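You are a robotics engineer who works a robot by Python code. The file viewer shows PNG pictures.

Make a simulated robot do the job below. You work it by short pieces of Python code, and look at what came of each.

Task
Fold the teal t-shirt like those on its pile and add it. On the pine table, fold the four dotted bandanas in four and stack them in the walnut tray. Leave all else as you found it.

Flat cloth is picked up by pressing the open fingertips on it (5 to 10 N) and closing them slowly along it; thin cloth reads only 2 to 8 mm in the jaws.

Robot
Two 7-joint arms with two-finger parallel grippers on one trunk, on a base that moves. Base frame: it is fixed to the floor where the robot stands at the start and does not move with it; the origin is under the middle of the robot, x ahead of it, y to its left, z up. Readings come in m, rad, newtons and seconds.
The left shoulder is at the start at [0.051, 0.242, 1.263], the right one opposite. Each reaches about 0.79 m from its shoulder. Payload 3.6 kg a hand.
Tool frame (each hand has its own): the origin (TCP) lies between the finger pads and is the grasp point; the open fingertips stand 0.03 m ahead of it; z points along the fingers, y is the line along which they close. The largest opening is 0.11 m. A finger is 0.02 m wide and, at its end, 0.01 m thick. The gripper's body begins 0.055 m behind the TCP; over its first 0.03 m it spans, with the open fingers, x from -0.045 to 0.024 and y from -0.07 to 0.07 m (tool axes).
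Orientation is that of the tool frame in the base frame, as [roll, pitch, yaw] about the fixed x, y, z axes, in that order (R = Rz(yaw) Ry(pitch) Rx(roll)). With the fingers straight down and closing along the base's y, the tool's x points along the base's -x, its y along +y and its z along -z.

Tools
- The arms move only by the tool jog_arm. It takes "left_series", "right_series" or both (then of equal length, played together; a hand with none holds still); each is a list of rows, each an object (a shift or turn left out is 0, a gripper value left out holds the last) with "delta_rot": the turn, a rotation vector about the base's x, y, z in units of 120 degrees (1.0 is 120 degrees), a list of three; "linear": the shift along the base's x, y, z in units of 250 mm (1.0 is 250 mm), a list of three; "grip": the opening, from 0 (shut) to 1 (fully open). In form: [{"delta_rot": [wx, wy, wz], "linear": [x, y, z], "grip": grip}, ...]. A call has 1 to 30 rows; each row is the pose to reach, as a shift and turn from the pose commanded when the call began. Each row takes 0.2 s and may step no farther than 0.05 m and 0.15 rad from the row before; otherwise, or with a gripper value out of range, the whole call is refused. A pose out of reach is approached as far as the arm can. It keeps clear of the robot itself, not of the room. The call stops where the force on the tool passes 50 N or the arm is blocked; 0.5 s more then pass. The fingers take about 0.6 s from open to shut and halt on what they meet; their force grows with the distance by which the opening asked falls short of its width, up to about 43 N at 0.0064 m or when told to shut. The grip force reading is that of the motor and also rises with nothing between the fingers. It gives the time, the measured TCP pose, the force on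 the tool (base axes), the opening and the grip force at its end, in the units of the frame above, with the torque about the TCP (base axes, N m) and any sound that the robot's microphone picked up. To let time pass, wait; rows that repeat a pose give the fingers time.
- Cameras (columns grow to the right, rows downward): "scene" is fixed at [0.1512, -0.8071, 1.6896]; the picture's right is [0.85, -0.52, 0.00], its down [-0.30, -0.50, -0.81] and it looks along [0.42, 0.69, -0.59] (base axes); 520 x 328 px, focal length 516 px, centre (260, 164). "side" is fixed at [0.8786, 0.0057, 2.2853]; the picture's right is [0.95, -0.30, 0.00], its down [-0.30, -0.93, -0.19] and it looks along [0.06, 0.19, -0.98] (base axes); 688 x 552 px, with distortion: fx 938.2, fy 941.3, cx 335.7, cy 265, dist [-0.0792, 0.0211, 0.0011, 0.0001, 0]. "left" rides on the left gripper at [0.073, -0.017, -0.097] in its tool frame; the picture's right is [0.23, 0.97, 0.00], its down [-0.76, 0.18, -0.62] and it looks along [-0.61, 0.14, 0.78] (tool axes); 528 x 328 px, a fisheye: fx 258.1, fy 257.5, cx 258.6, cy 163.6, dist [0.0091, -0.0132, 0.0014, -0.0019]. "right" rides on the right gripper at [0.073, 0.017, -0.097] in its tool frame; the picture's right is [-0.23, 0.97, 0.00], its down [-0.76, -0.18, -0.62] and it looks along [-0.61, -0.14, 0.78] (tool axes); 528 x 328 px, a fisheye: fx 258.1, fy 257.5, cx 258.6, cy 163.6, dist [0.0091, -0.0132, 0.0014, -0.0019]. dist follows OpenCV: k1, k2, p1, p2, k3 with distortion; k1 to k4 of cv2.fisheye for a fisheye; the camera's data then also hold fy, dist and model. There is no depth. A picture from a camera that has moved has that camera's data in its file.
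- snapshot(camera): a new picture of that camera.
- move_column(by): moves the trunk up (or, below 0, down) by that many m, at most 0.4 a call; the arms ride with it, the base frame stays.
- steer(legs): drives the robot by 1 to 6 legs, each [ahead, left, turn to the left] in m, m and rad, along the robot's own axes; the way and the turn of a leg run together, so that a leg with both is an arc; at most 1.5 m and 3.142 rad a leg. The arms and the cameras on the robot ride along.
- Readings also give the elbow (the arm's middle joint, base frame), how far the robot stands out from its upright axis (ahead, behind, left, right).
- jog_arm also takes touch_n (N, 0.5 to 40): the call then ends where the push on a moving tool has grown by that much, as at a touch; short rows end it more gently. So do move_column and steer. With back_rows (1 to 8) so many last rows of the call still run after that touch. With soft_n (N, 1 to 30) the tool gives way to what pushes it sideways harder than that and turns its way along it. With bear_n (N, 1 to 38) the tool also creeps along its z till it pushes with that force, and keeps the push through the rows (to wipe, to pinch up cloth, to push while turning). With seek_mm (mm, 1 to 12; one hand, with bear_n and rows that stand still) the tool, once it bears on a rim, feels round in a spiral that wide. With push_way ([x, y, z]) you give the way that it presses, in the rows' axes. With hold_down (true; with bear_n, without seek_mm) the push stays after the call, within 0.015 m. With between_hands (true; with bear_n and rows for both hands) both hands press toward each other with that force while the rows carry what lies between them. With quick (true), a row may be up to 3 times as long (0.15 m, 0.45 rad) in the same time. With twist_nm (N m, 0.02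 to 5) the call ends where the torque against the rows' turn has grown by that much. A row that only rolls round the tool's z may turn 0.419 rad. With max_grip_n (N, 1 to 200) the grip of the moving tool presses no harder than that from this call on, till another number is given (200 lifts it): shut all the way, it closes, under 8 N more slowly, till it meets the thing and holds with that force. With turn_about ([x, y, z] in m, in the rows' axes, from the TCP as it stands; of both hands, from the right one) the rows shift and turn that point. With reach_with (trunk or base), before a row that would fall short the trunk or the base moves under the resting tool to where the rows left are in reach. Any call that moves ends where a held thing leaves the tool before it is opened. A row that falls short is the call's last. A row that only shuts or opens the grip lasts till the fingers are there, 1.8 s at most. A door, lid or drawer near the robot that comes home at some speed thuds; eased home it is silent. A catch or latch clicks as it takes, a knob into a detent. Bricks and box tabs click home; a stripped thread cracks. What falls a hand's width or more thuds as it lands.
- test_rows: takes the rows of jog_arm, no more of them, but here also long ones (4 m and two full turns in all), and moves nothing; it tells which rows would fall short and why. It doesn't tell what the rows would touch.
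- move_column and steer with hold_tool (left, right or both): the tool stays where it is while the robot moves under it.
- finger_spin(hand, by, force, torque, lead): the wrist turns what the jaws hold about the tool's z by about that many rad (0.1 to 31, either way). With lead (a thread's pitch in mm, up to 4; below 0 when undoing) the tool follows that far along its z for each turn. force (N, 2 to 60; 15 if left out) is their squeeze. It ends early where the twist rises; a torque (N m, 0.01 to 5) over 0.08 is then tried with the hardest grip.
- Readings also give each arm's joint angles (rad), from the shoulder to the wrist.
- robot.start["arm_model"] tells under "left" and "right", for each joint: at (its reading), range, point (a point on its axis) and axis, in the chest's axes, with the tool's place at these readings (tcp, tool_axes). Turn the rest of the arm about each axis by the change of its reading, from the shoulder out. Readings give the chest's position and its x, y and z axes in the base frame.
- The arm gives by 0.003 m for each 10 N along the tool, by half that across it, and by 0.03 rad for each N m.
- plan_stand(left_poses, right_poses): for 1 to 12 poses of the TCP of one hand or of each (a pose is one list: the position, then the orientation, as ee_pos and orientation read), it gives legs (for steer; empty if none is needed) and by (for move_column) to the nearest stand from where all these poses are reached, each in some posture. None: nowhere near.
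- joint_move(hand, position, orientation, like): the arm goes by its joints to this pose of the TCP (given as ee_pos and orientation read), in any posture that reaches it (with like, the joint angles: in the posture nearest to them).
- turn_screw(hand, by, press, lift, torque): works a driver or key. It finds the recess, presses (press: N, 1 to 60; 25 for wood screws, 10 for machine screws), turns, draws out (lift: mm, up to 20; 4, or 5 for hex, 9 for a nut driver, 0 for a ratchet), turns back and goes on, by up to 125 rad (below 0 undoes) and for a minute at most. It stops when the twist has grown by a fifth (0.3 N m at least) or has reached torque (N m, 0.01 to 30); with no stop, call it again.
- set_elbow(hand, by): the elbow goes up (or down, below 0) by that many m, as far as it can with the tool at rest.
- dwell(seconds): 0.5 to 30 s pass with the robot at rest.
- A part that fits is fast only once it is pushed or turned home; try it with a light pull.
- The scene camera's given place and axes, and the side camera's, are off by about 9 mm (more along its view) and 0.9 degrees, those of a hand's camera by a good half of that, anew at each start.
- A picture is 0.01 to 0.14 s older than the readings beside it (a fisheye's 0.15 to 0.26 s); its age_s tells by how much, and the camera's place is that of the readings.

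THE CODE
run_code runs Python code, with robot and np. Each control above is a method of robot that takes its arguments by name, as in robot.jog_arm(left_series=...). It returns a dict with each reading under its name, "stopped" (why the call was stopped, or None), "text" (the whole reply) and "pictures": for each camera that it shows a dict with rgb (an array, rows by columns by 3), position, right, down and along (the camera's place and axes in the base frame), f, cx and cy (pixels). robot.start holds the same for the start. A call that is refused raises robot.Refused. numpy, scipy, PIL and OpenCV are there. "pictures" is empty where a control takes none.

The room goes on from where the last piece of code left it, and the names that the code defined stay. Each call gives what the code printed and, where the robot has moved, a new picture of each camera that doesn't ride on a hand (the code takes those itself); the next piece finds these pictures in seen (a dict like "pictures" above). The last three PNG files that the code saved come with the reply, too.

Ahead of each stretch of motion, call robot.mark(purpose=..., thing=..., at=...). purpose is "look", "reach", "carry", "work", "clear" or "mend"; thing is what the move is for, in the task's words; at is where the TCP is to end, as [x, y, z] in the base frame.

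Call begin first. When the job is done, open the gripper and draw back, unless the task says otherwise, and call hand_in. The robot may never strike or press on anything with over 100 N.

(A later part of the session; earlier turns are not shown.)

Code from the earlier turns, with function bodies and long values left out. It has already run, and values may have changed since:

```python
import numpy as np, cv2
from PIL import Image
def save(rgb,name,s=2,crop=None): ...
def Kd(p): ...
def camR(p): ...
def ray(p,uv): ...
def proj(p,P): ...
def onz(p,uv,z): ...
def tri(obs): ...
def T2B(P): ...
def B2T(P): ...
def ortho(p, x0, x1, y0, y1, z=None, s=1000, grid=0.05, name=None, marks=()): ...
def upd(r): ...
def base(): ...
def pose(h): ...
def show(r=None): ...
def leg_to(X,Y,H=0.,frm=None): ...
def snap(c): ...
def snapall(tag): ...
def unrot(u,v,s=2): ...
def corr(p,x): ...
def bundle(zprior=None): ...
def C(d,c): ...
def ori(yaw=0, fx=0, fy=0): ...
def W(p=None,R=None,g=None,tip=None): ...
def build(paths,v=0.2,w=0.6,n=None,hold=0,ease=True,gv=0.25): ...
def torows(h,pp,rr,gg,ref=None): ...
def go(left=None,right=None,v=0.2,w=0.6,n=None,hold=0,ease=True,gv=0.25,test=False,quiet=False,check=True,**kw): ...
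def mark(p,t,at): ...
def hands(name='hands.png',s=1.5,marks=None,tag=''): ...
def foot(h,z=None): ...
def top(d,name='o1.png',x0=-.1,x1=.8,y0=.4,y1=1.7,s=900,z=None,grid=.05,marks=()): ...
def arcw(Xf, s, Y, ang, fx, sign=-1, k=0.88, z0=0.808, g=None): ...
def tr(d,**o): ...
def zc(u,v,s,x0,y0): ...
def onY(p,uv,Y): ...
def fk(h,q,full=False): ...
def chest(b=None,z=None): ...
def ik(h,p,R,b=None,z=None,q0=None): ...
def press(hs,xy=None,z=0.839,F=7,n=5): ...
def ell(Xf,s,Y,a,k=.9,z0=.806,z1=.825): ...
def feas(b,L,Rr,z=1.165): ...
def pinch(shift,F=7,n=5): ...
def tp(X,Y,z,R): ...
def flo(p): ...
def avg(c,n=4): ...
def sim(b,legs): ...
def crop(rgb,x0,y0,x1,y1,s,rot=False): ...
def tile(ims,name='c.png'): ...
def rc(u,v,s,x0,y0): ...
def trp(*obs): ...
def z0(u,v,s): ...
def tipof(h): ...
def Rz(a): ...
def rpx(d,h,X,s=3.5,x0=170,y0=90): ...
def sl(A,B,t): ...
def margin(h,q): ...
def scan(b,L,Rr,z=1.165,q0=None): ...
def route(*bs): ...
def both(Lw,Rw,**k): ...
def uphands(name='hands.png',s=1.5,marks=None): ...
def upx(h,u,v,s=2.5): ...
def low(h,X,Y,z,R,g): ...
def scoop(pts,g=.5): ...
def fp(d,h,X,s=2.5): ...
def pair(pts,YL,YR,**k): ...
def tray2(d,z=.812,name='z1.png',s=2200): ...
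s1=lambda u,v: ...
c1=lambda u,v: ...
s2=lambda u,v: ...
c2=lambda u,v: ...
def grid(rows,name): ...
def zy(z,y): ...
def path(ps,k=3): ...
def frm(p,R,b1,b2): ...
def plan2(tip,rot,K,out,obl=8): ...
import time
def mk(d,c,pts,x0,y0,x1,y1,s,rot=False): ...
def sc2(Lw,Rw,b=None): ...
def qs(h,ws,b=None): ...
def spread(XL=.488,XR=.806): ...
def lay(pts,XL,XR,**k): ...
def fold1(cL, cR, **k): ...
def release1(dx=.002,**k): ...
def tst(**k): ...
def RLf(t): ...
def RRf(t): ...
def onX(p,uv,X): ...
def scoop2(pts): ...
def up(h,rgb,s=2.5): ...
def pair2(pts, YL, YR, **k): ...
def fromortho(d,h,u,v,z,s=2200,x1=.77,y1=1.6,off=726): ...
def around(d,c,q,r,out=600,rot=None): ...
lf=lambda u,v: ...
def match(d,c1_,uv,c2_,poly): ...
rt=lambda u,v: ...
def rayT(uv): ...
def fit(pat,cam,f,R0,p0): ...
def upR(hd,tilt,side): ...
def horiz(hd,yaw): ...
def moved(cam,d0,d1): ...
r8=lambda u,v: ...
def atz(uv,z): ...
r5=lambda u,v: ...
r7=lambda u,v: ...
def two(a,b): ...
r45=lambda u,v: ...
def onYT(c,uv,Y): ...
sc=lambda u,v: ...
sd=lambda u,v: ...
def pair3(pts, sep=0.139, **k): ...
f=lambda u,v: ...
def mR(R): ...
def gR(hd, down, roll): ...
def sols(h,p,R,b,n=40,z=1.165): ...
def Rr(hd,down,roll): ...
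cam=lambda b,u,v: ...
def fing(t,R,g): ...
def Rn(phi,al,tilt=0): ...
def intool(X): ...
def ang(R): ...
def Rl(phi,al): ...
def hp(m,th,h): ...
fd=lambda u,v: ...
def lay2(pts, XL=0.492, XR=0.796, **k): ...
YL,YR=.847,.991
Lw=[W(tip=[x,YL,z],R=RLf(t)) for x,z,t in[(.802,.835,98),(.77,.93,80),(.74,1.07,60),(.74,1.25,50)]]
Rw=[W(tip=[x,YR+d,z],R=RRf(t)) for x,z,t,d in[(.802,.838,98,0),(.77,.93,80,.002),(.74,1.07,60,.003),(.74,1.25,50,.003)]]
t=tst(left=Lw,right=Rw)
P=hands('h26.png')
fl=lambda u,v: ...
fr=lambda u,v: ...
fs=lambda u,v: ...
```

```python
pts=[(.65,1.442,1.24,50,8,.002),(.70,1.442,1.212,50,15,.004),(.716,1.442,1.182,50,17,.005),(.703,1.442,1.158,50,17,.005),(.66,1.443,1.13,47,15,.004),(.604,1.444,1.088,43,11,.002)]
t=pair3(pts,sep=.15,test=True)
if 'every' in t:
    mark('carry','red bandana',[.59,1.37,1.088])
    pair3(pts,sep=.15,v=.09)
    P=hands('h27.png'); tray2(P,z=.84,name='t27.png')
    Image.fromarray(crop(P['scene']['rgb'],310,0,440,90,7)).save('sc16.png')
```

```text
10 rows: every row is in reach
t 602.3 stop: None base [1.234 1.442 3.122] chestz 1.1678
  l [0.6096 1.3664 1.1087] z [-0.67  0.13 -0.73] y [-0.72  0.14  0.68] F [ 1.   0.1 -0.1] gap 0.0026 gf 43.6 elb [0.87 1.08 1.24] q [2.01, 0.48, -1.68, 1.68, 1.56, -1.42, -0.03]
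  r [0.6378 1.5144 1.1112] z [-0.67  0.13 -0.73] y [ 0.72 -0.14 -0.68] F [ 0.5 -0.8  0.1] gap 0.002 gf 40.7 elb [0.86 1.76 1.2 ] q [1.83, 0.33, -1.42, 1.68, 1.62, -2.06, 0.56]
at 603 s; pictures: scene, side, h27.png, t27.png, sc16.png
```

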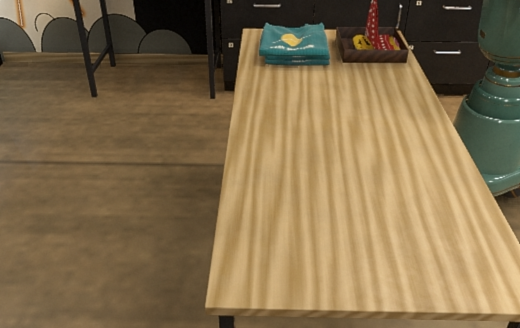

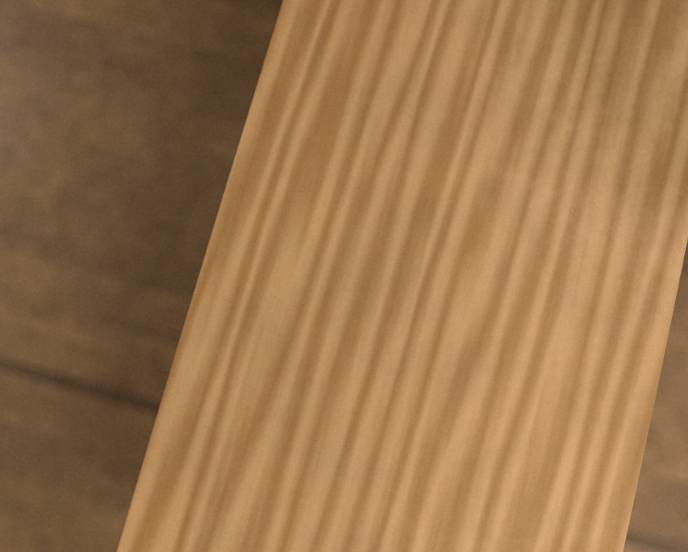

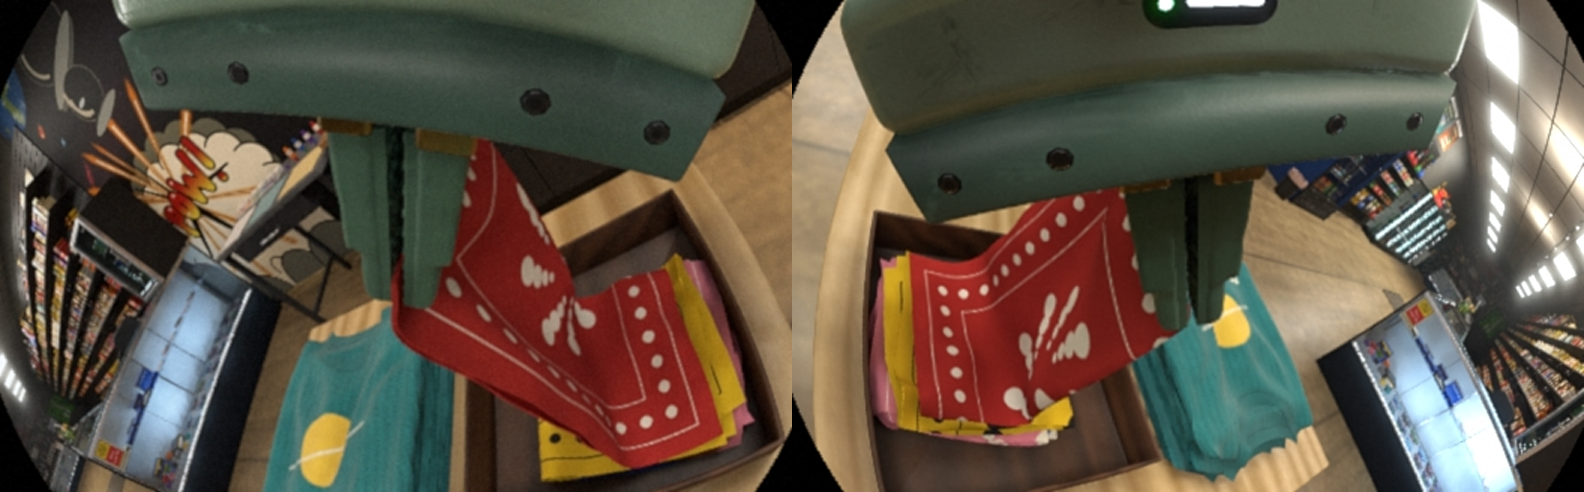

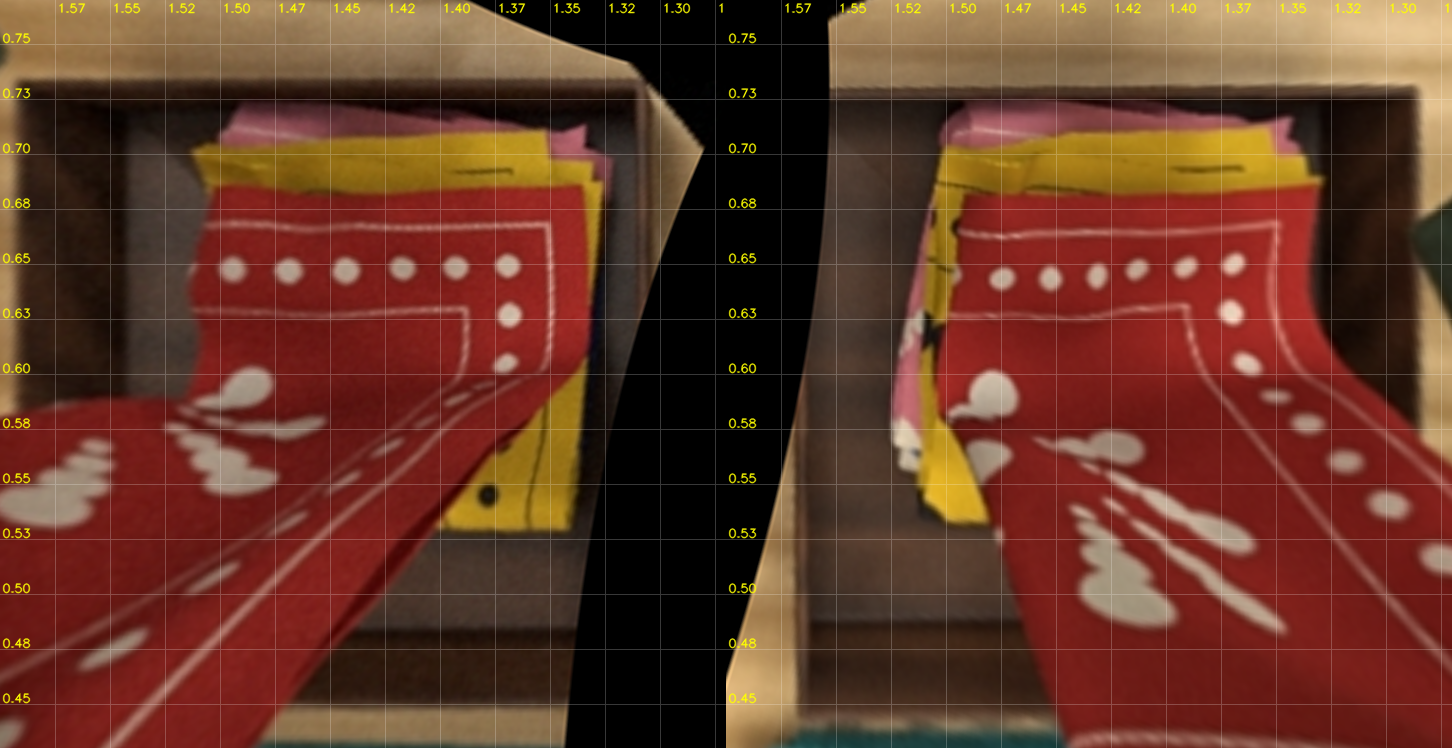

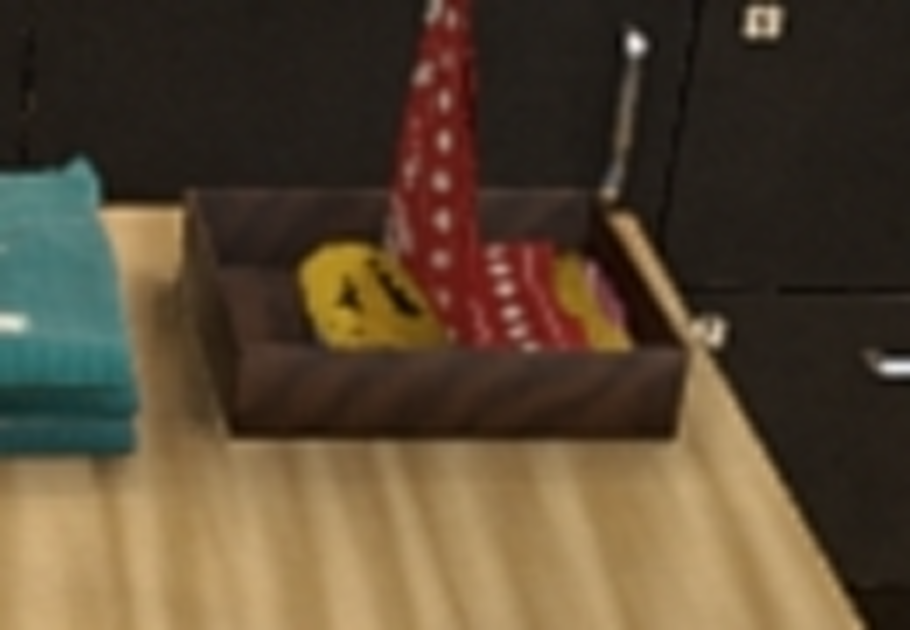

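```python
pts=[(.533,1.44,1.042,41,6,.002),(.49,1.434,.999,39,2,.002),(.478,1.43,.985,37,1,.002)]
pts2=[(.513,1.426,.987,40,1,.003),(.582,1.422,.954,44,2,.004),(.632,1.419,.909,45,2,.005),(.652,1.418,.886,45,2,.006)]
t=pair3(pts+pts2,sep=.149,test=True)
if 'every' in t:
    mark('work','red bandana',[.65,1.345,.884])
    pair3(pts,sep=.149,v=.1,quiet=True)
    Q=hands('h28.png')
    pair3(pts2,sep=.149,v=.1)
    P=hands('h29.png'); tray2(P,z=.85,name='t29.png')
    Image.fromarray(crop(P['scene']['rgb'],310,0,440,90,7)).save('sc17.png')
```

```text
11 rows: every row is in reach
t 610.9 stop: None base [1.234 1.442 3.122] chestz 1.1684
  l [0.6708 1.3428 0.9042] z [-0.71  0.02 -0.71] y [-0.71  0.02  0.71] F [ 1.1 -0.   0.5] gap 0.0026 gf 43.3 elb [0.86 1.07 1.14] q [1.68, 0.52, -1.92, 1.92, 0.97, -1.47, 0.57]
  r [0.6758 1.4914 0.9103] z [-0.71  0.02 -0.71] y [ 0.71 -0.02 -0.71] F [ 0.4 -0.6  0.5] gap 0.002 gf 41.3 elb [0.88 1.77 1.06] q [1.39, 0.36, -1.55, 1.81, 1.0, -1.78, 0.5]
at 611 s; pictures: scene, side, h29.png, t29.png, sc17.png
```

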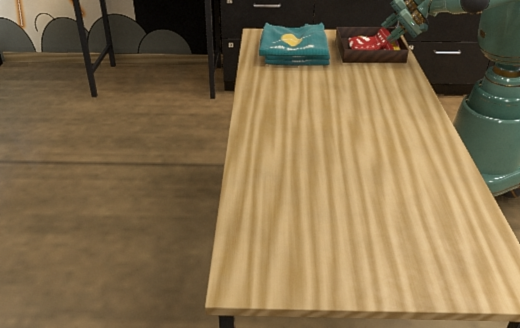

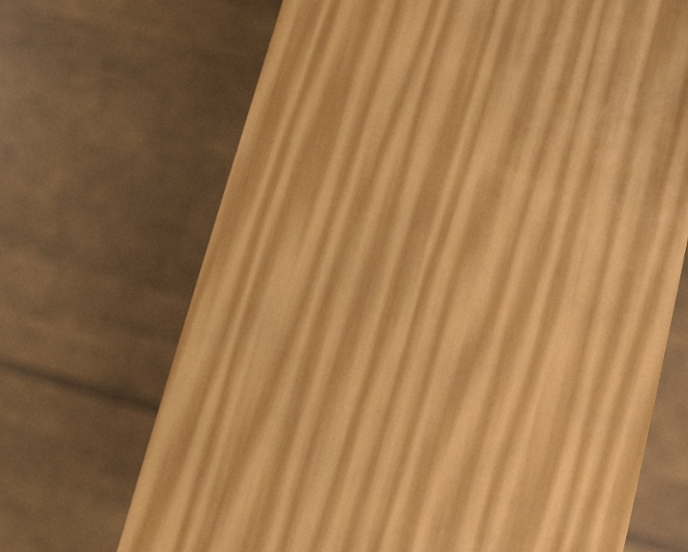

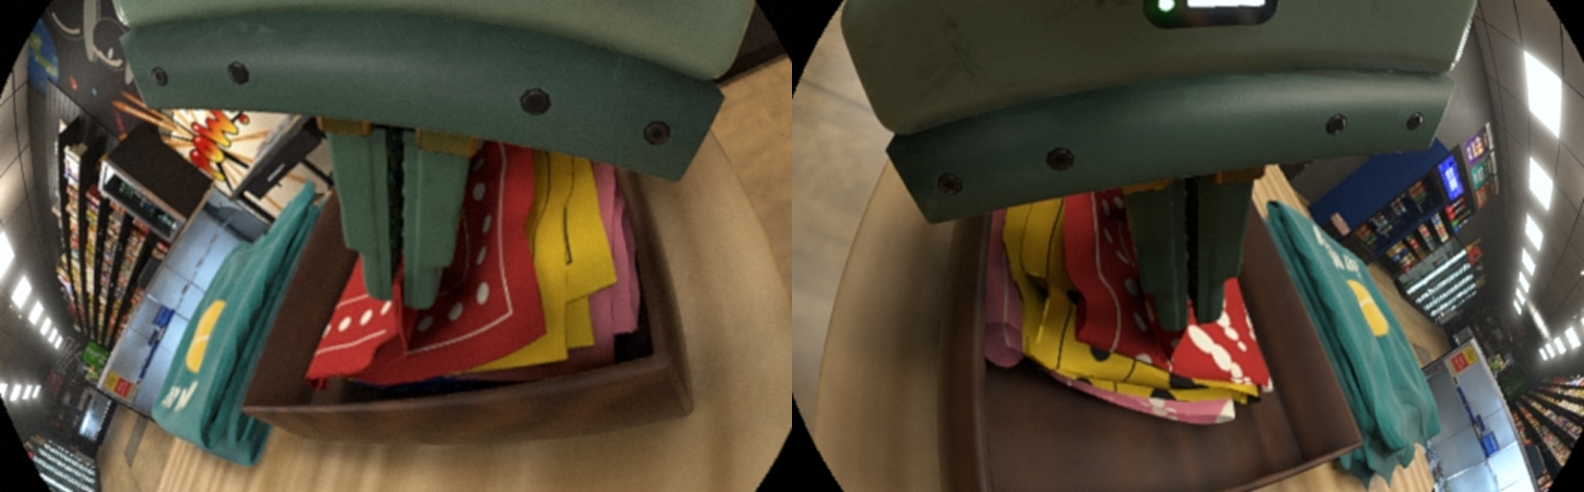

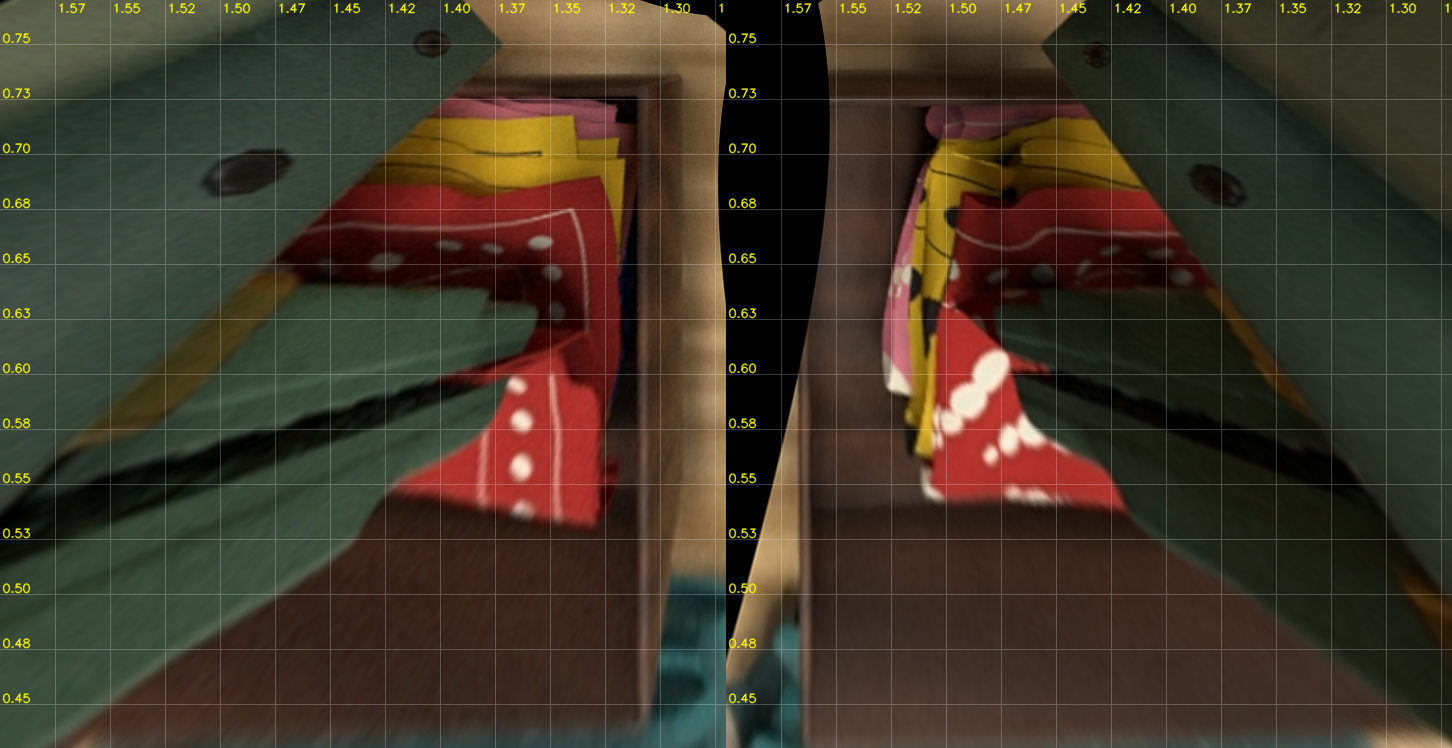

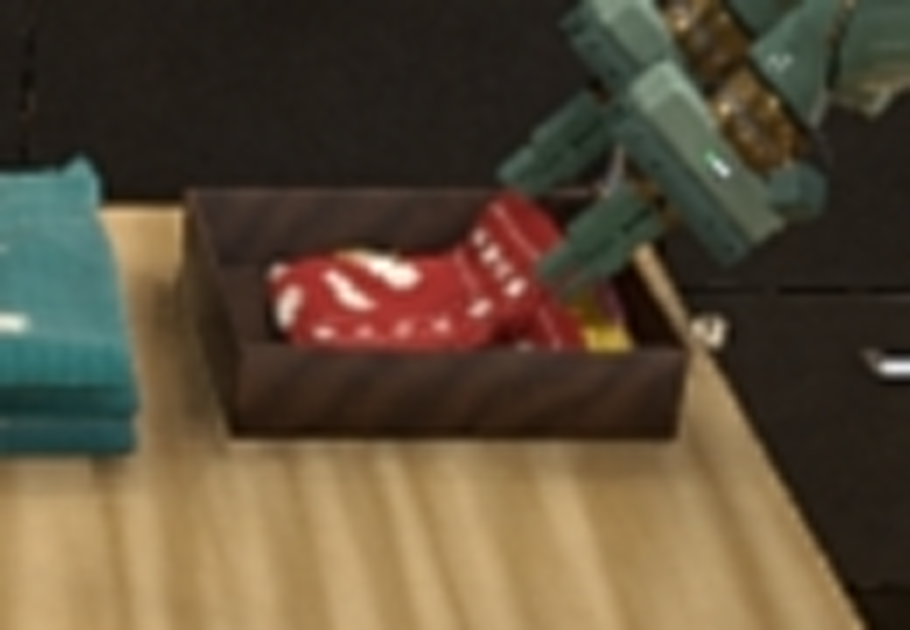

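```python
pts=[(.668,1.419,.868,47,2,.006,0),(.667,1.419,.872,47,2,.006,.13),(.692,1.419,.896,46,2,.005,.13),(.712,1.42,.93,40,1,.002,.2),(.69,1.422,1.03,20,0,0,.55)]
t=pair3(pts,sep=.149,test=True)
if 'every' in t:
    mark('clear','red bandana',[.69,1.348,1.03])
    pair3(pts,sep=.149,v=.09,gv=.08,w=.45)
    P=hands('h30.png'); tray2(P,z=.85,name='t30.png')
    Image.fromarray(crop(P['scene']['rgb'],310,0,440,90,7)).save('sc18.png')
```

```text
7 rows: every row is in reach
t 614.5 stop: None base [1.234 1.442 3.122] chestz 1.1684
  l [0.7005 1.3472 1.059 ] z [-0.34  0.   -0.94] y [-0.94  0.    0.34] F [ 0.9 -0.1  0.2] gap 0.0604 gf 0.2 elb [0.87 1.08 1.24] q [2.02, 0.51, -1.7, 1.81, 2.01, -1.73, 0.29]
  r [0.7    1.4968 1.0586] z [-0.34  0.   -0.94] y [ 0.94  0.   -0.34] F [ 0.4 -0.4  0.5] gap 0.0611 gf 0.0 elb [0.86 1.76 1.17] q [1.72, 0.33, -1.32, 1.7, 1.98, -2.14, 0.45]
at 614 s; pictures: scene, side, h30.png, t30.png, sc18.png
```

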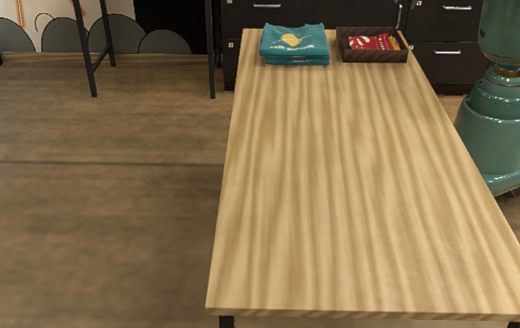

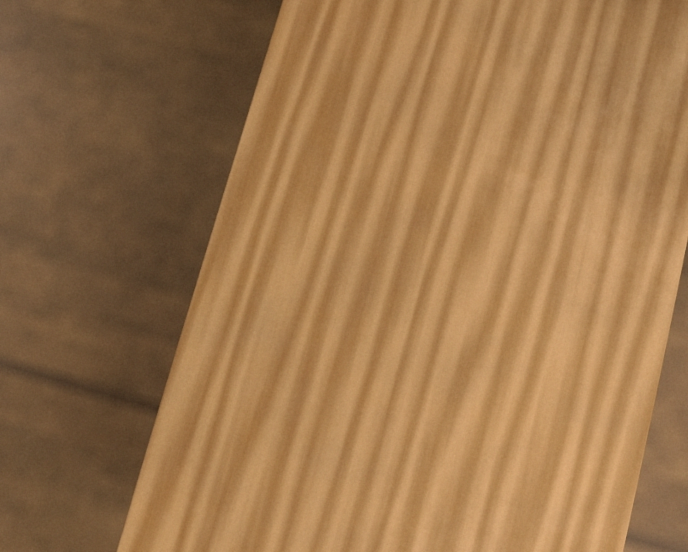

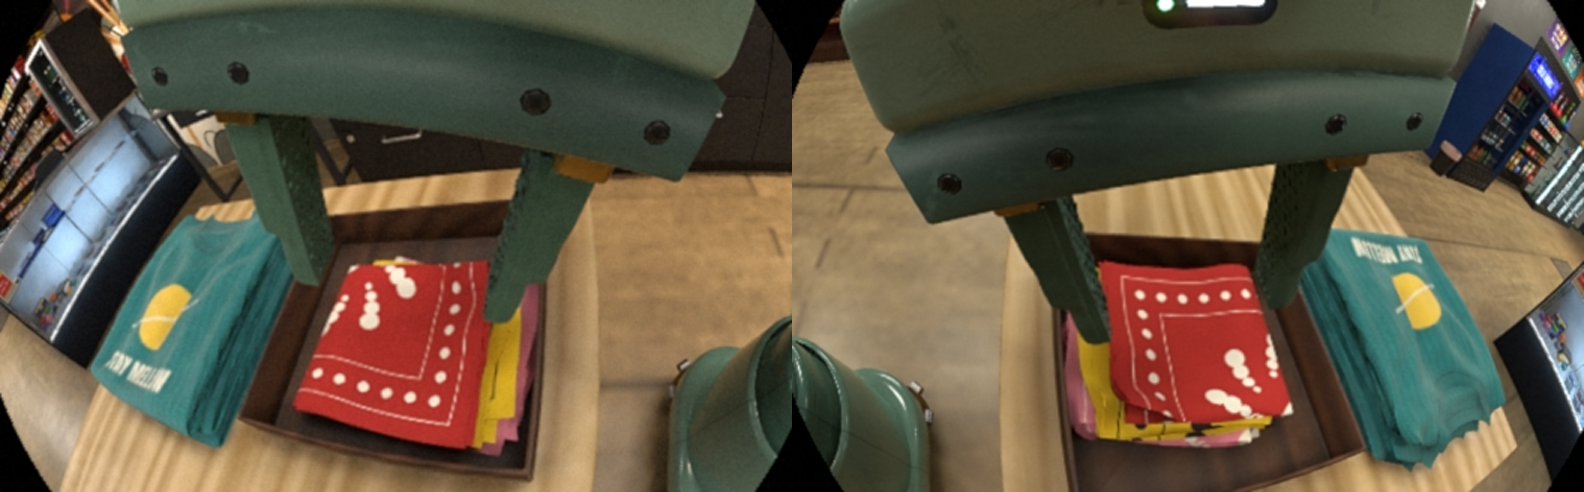

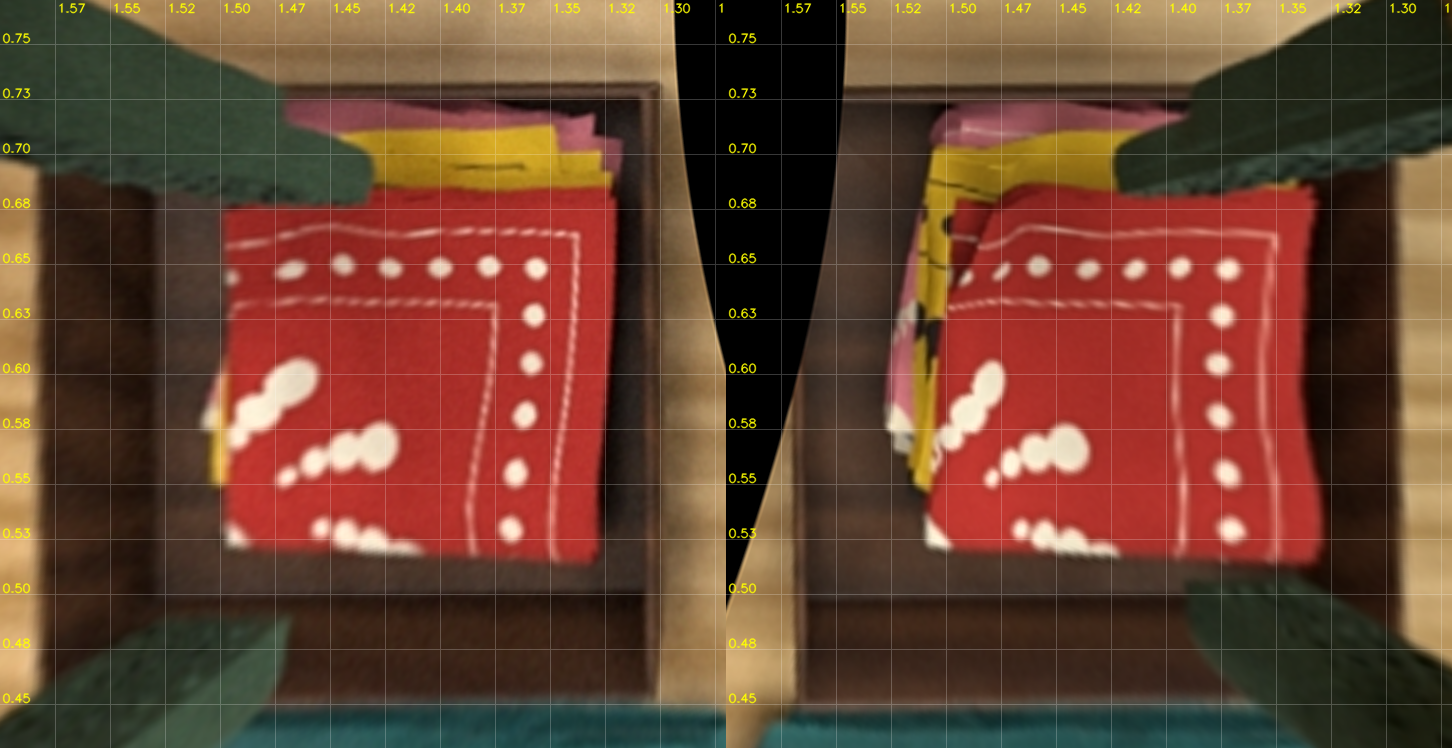

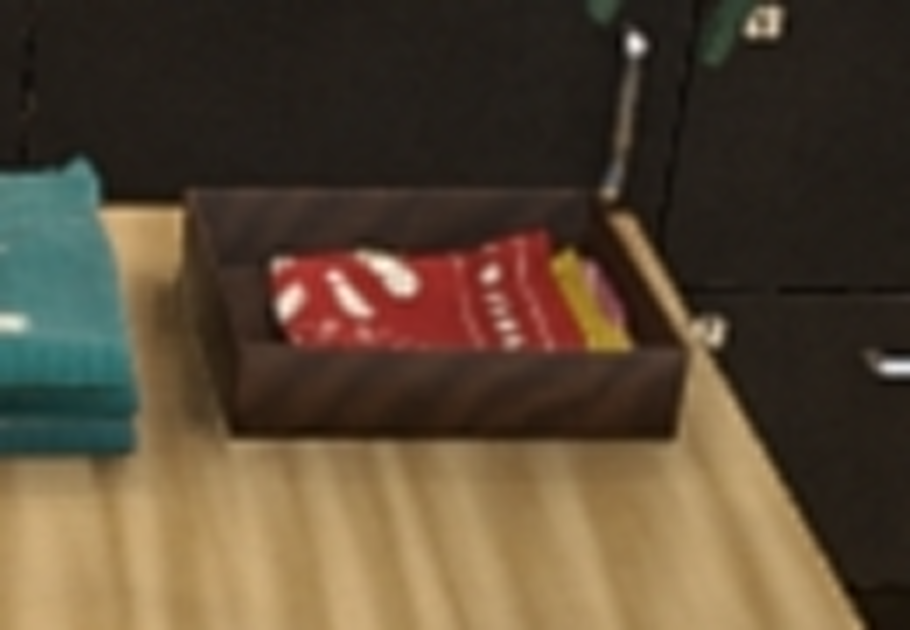

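```python
Lw=[W(tip=[.81,1.30,1.10],R=RLf(18),g=1)]; Rw=[W(tip=[.81,1.56,1.10],R=RRf(18),g=1)]
t=tst(left=Lw,right=Rw); print(t)
if 'every' in t:
    mark('clear','red bandana',[.81,1.30,1.10])
    both(Lw,Rw,v=.15)
time.sleep(2)
P=hands('h31.png',s=1.8)
S0=robot.start['pictures']['scene']['rgb']
tile([crop(S0,190,0,520,328,2.6),crop(P['scene']['rgb'],190,0,520,328,2.6)],'final1.png')
Image.fromarray(np.vstack([crop(S0,240,10,430,80,7),crop(avg('scene',6)['rgb'],240,10,430,80,7)])).save('final2.png')
```

```text
every row is in reach
t 616.4 stop: None base [1.234 1.442 3.122] chestz 1.1681
  l [0.8192 1.3    1.1279] z [-0.31 -0.01 -0.95] y [-0.95 -0.    0.31] F [ 0.7 -0.2  0.2] gap 0.1099 gf 0.1 elb [0.93 1.02 1.3 ] q [2.32, 0.72, -1.68, 2.2, 2.36, -1.84, 0.49]
  r [0.8193 1.5597 1.128 ] z [-0.31 -0.   -0.95] y [ 0.95 -0.   -0.31] F [ 0.3 -0.1  0.6] gap 0.1099 gf 0.1 elb [0.9  1.84 1.24] q [2.0, 0.61, -1.34, 2.15, 2.42, -2.18, 0.73]
at 616 s; pictures: scene, side, h31.png, final1.png, final2.png
```

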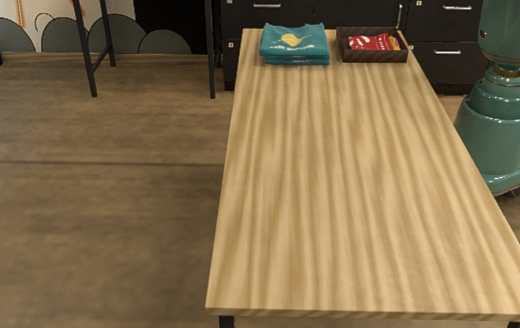

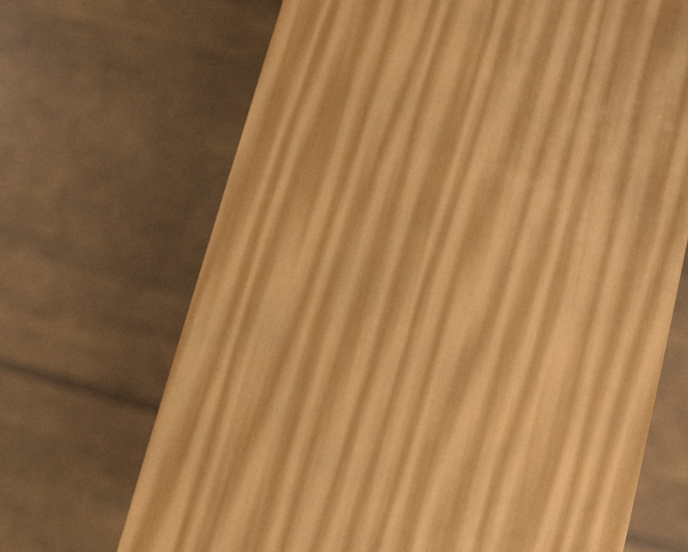

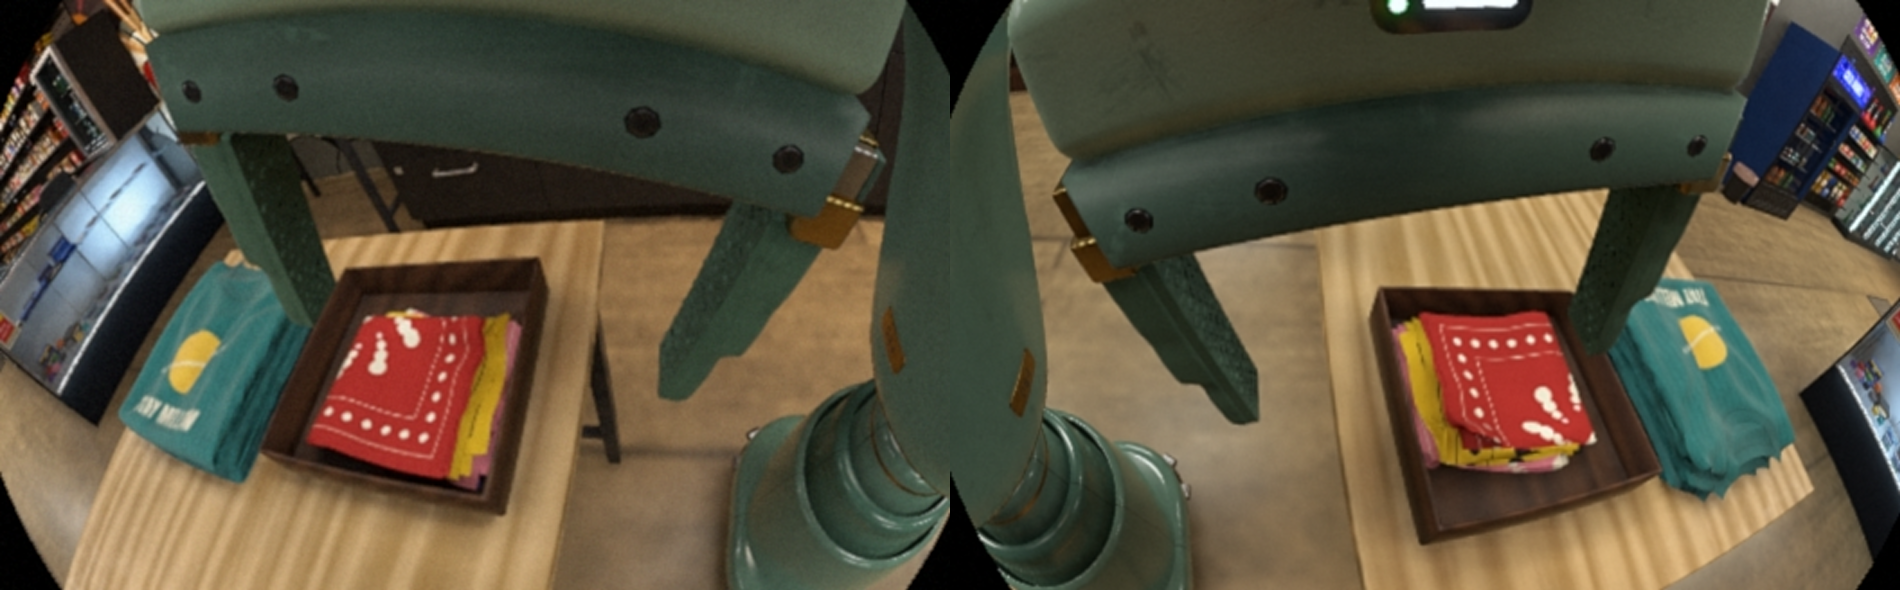

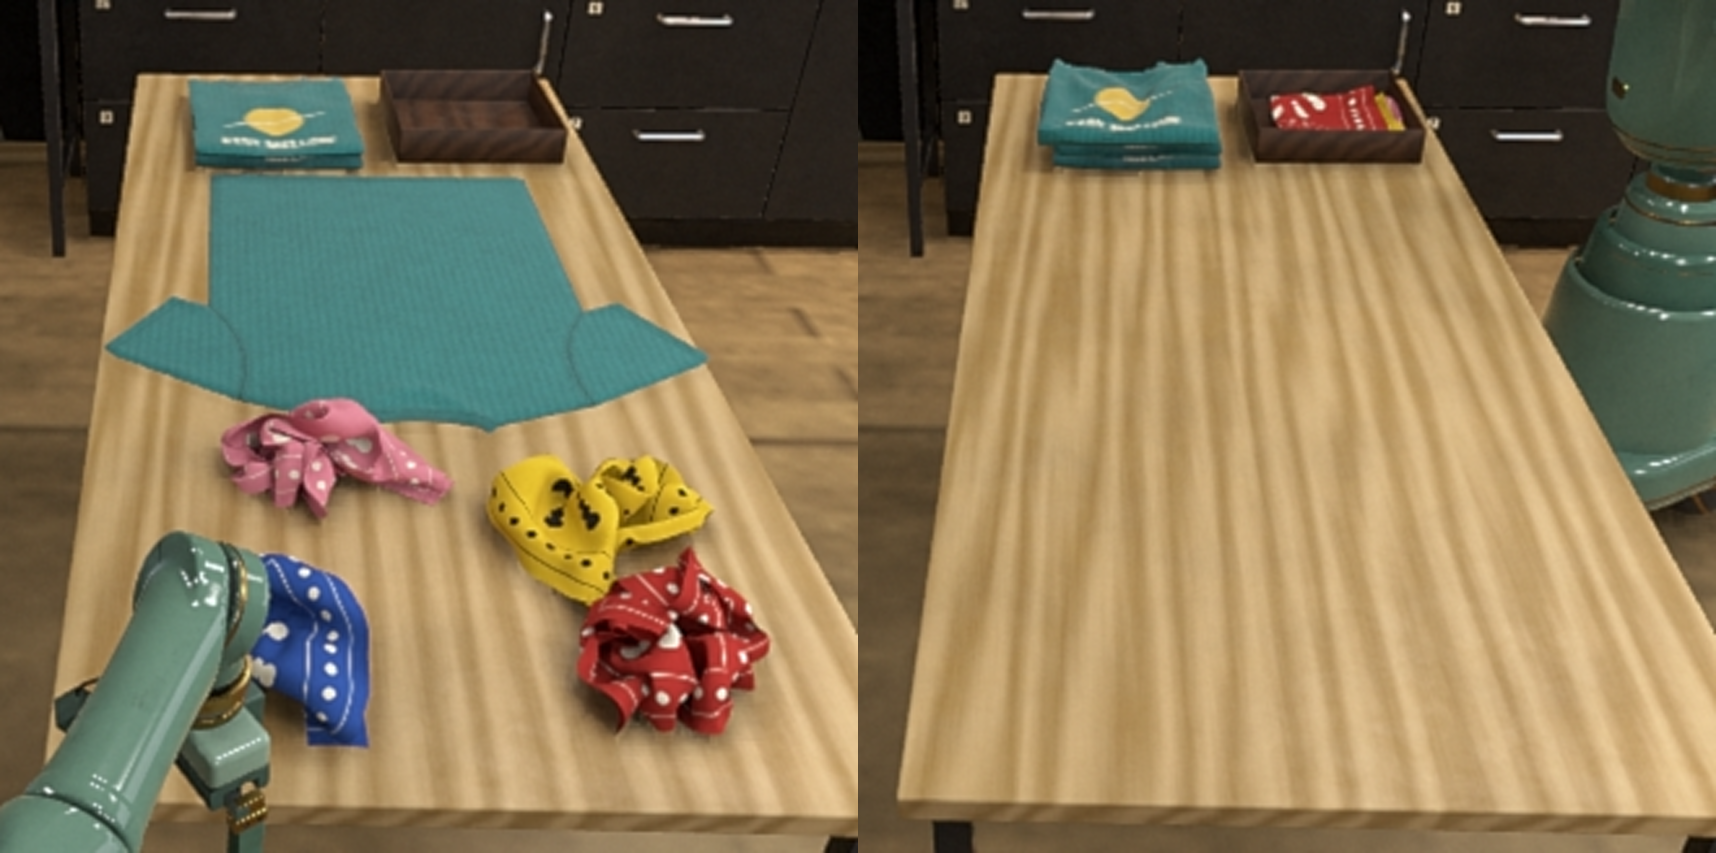

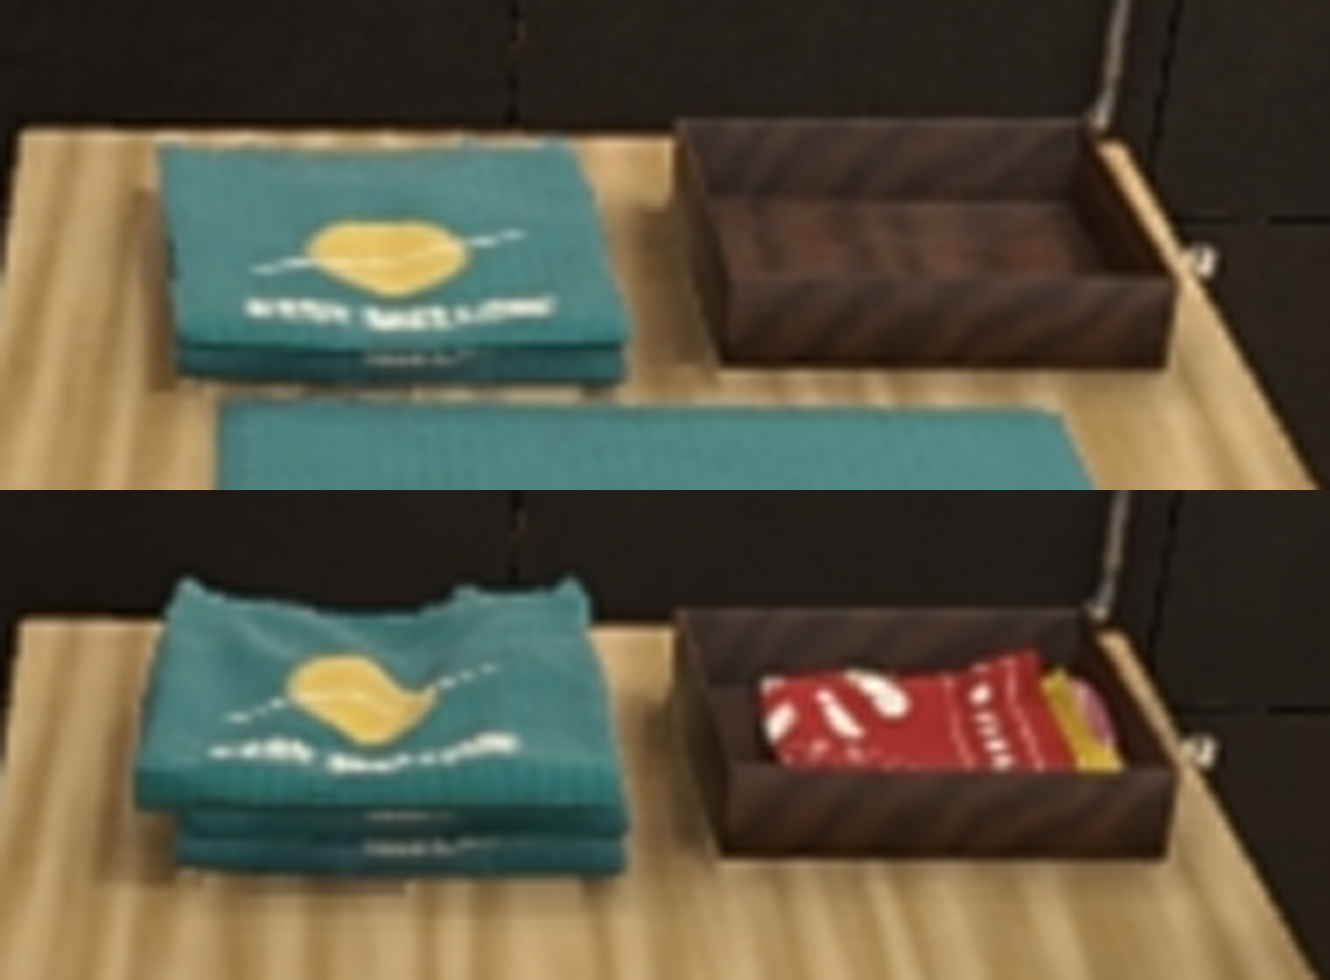

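Request:
hand_in()

```text
Handed in.
```

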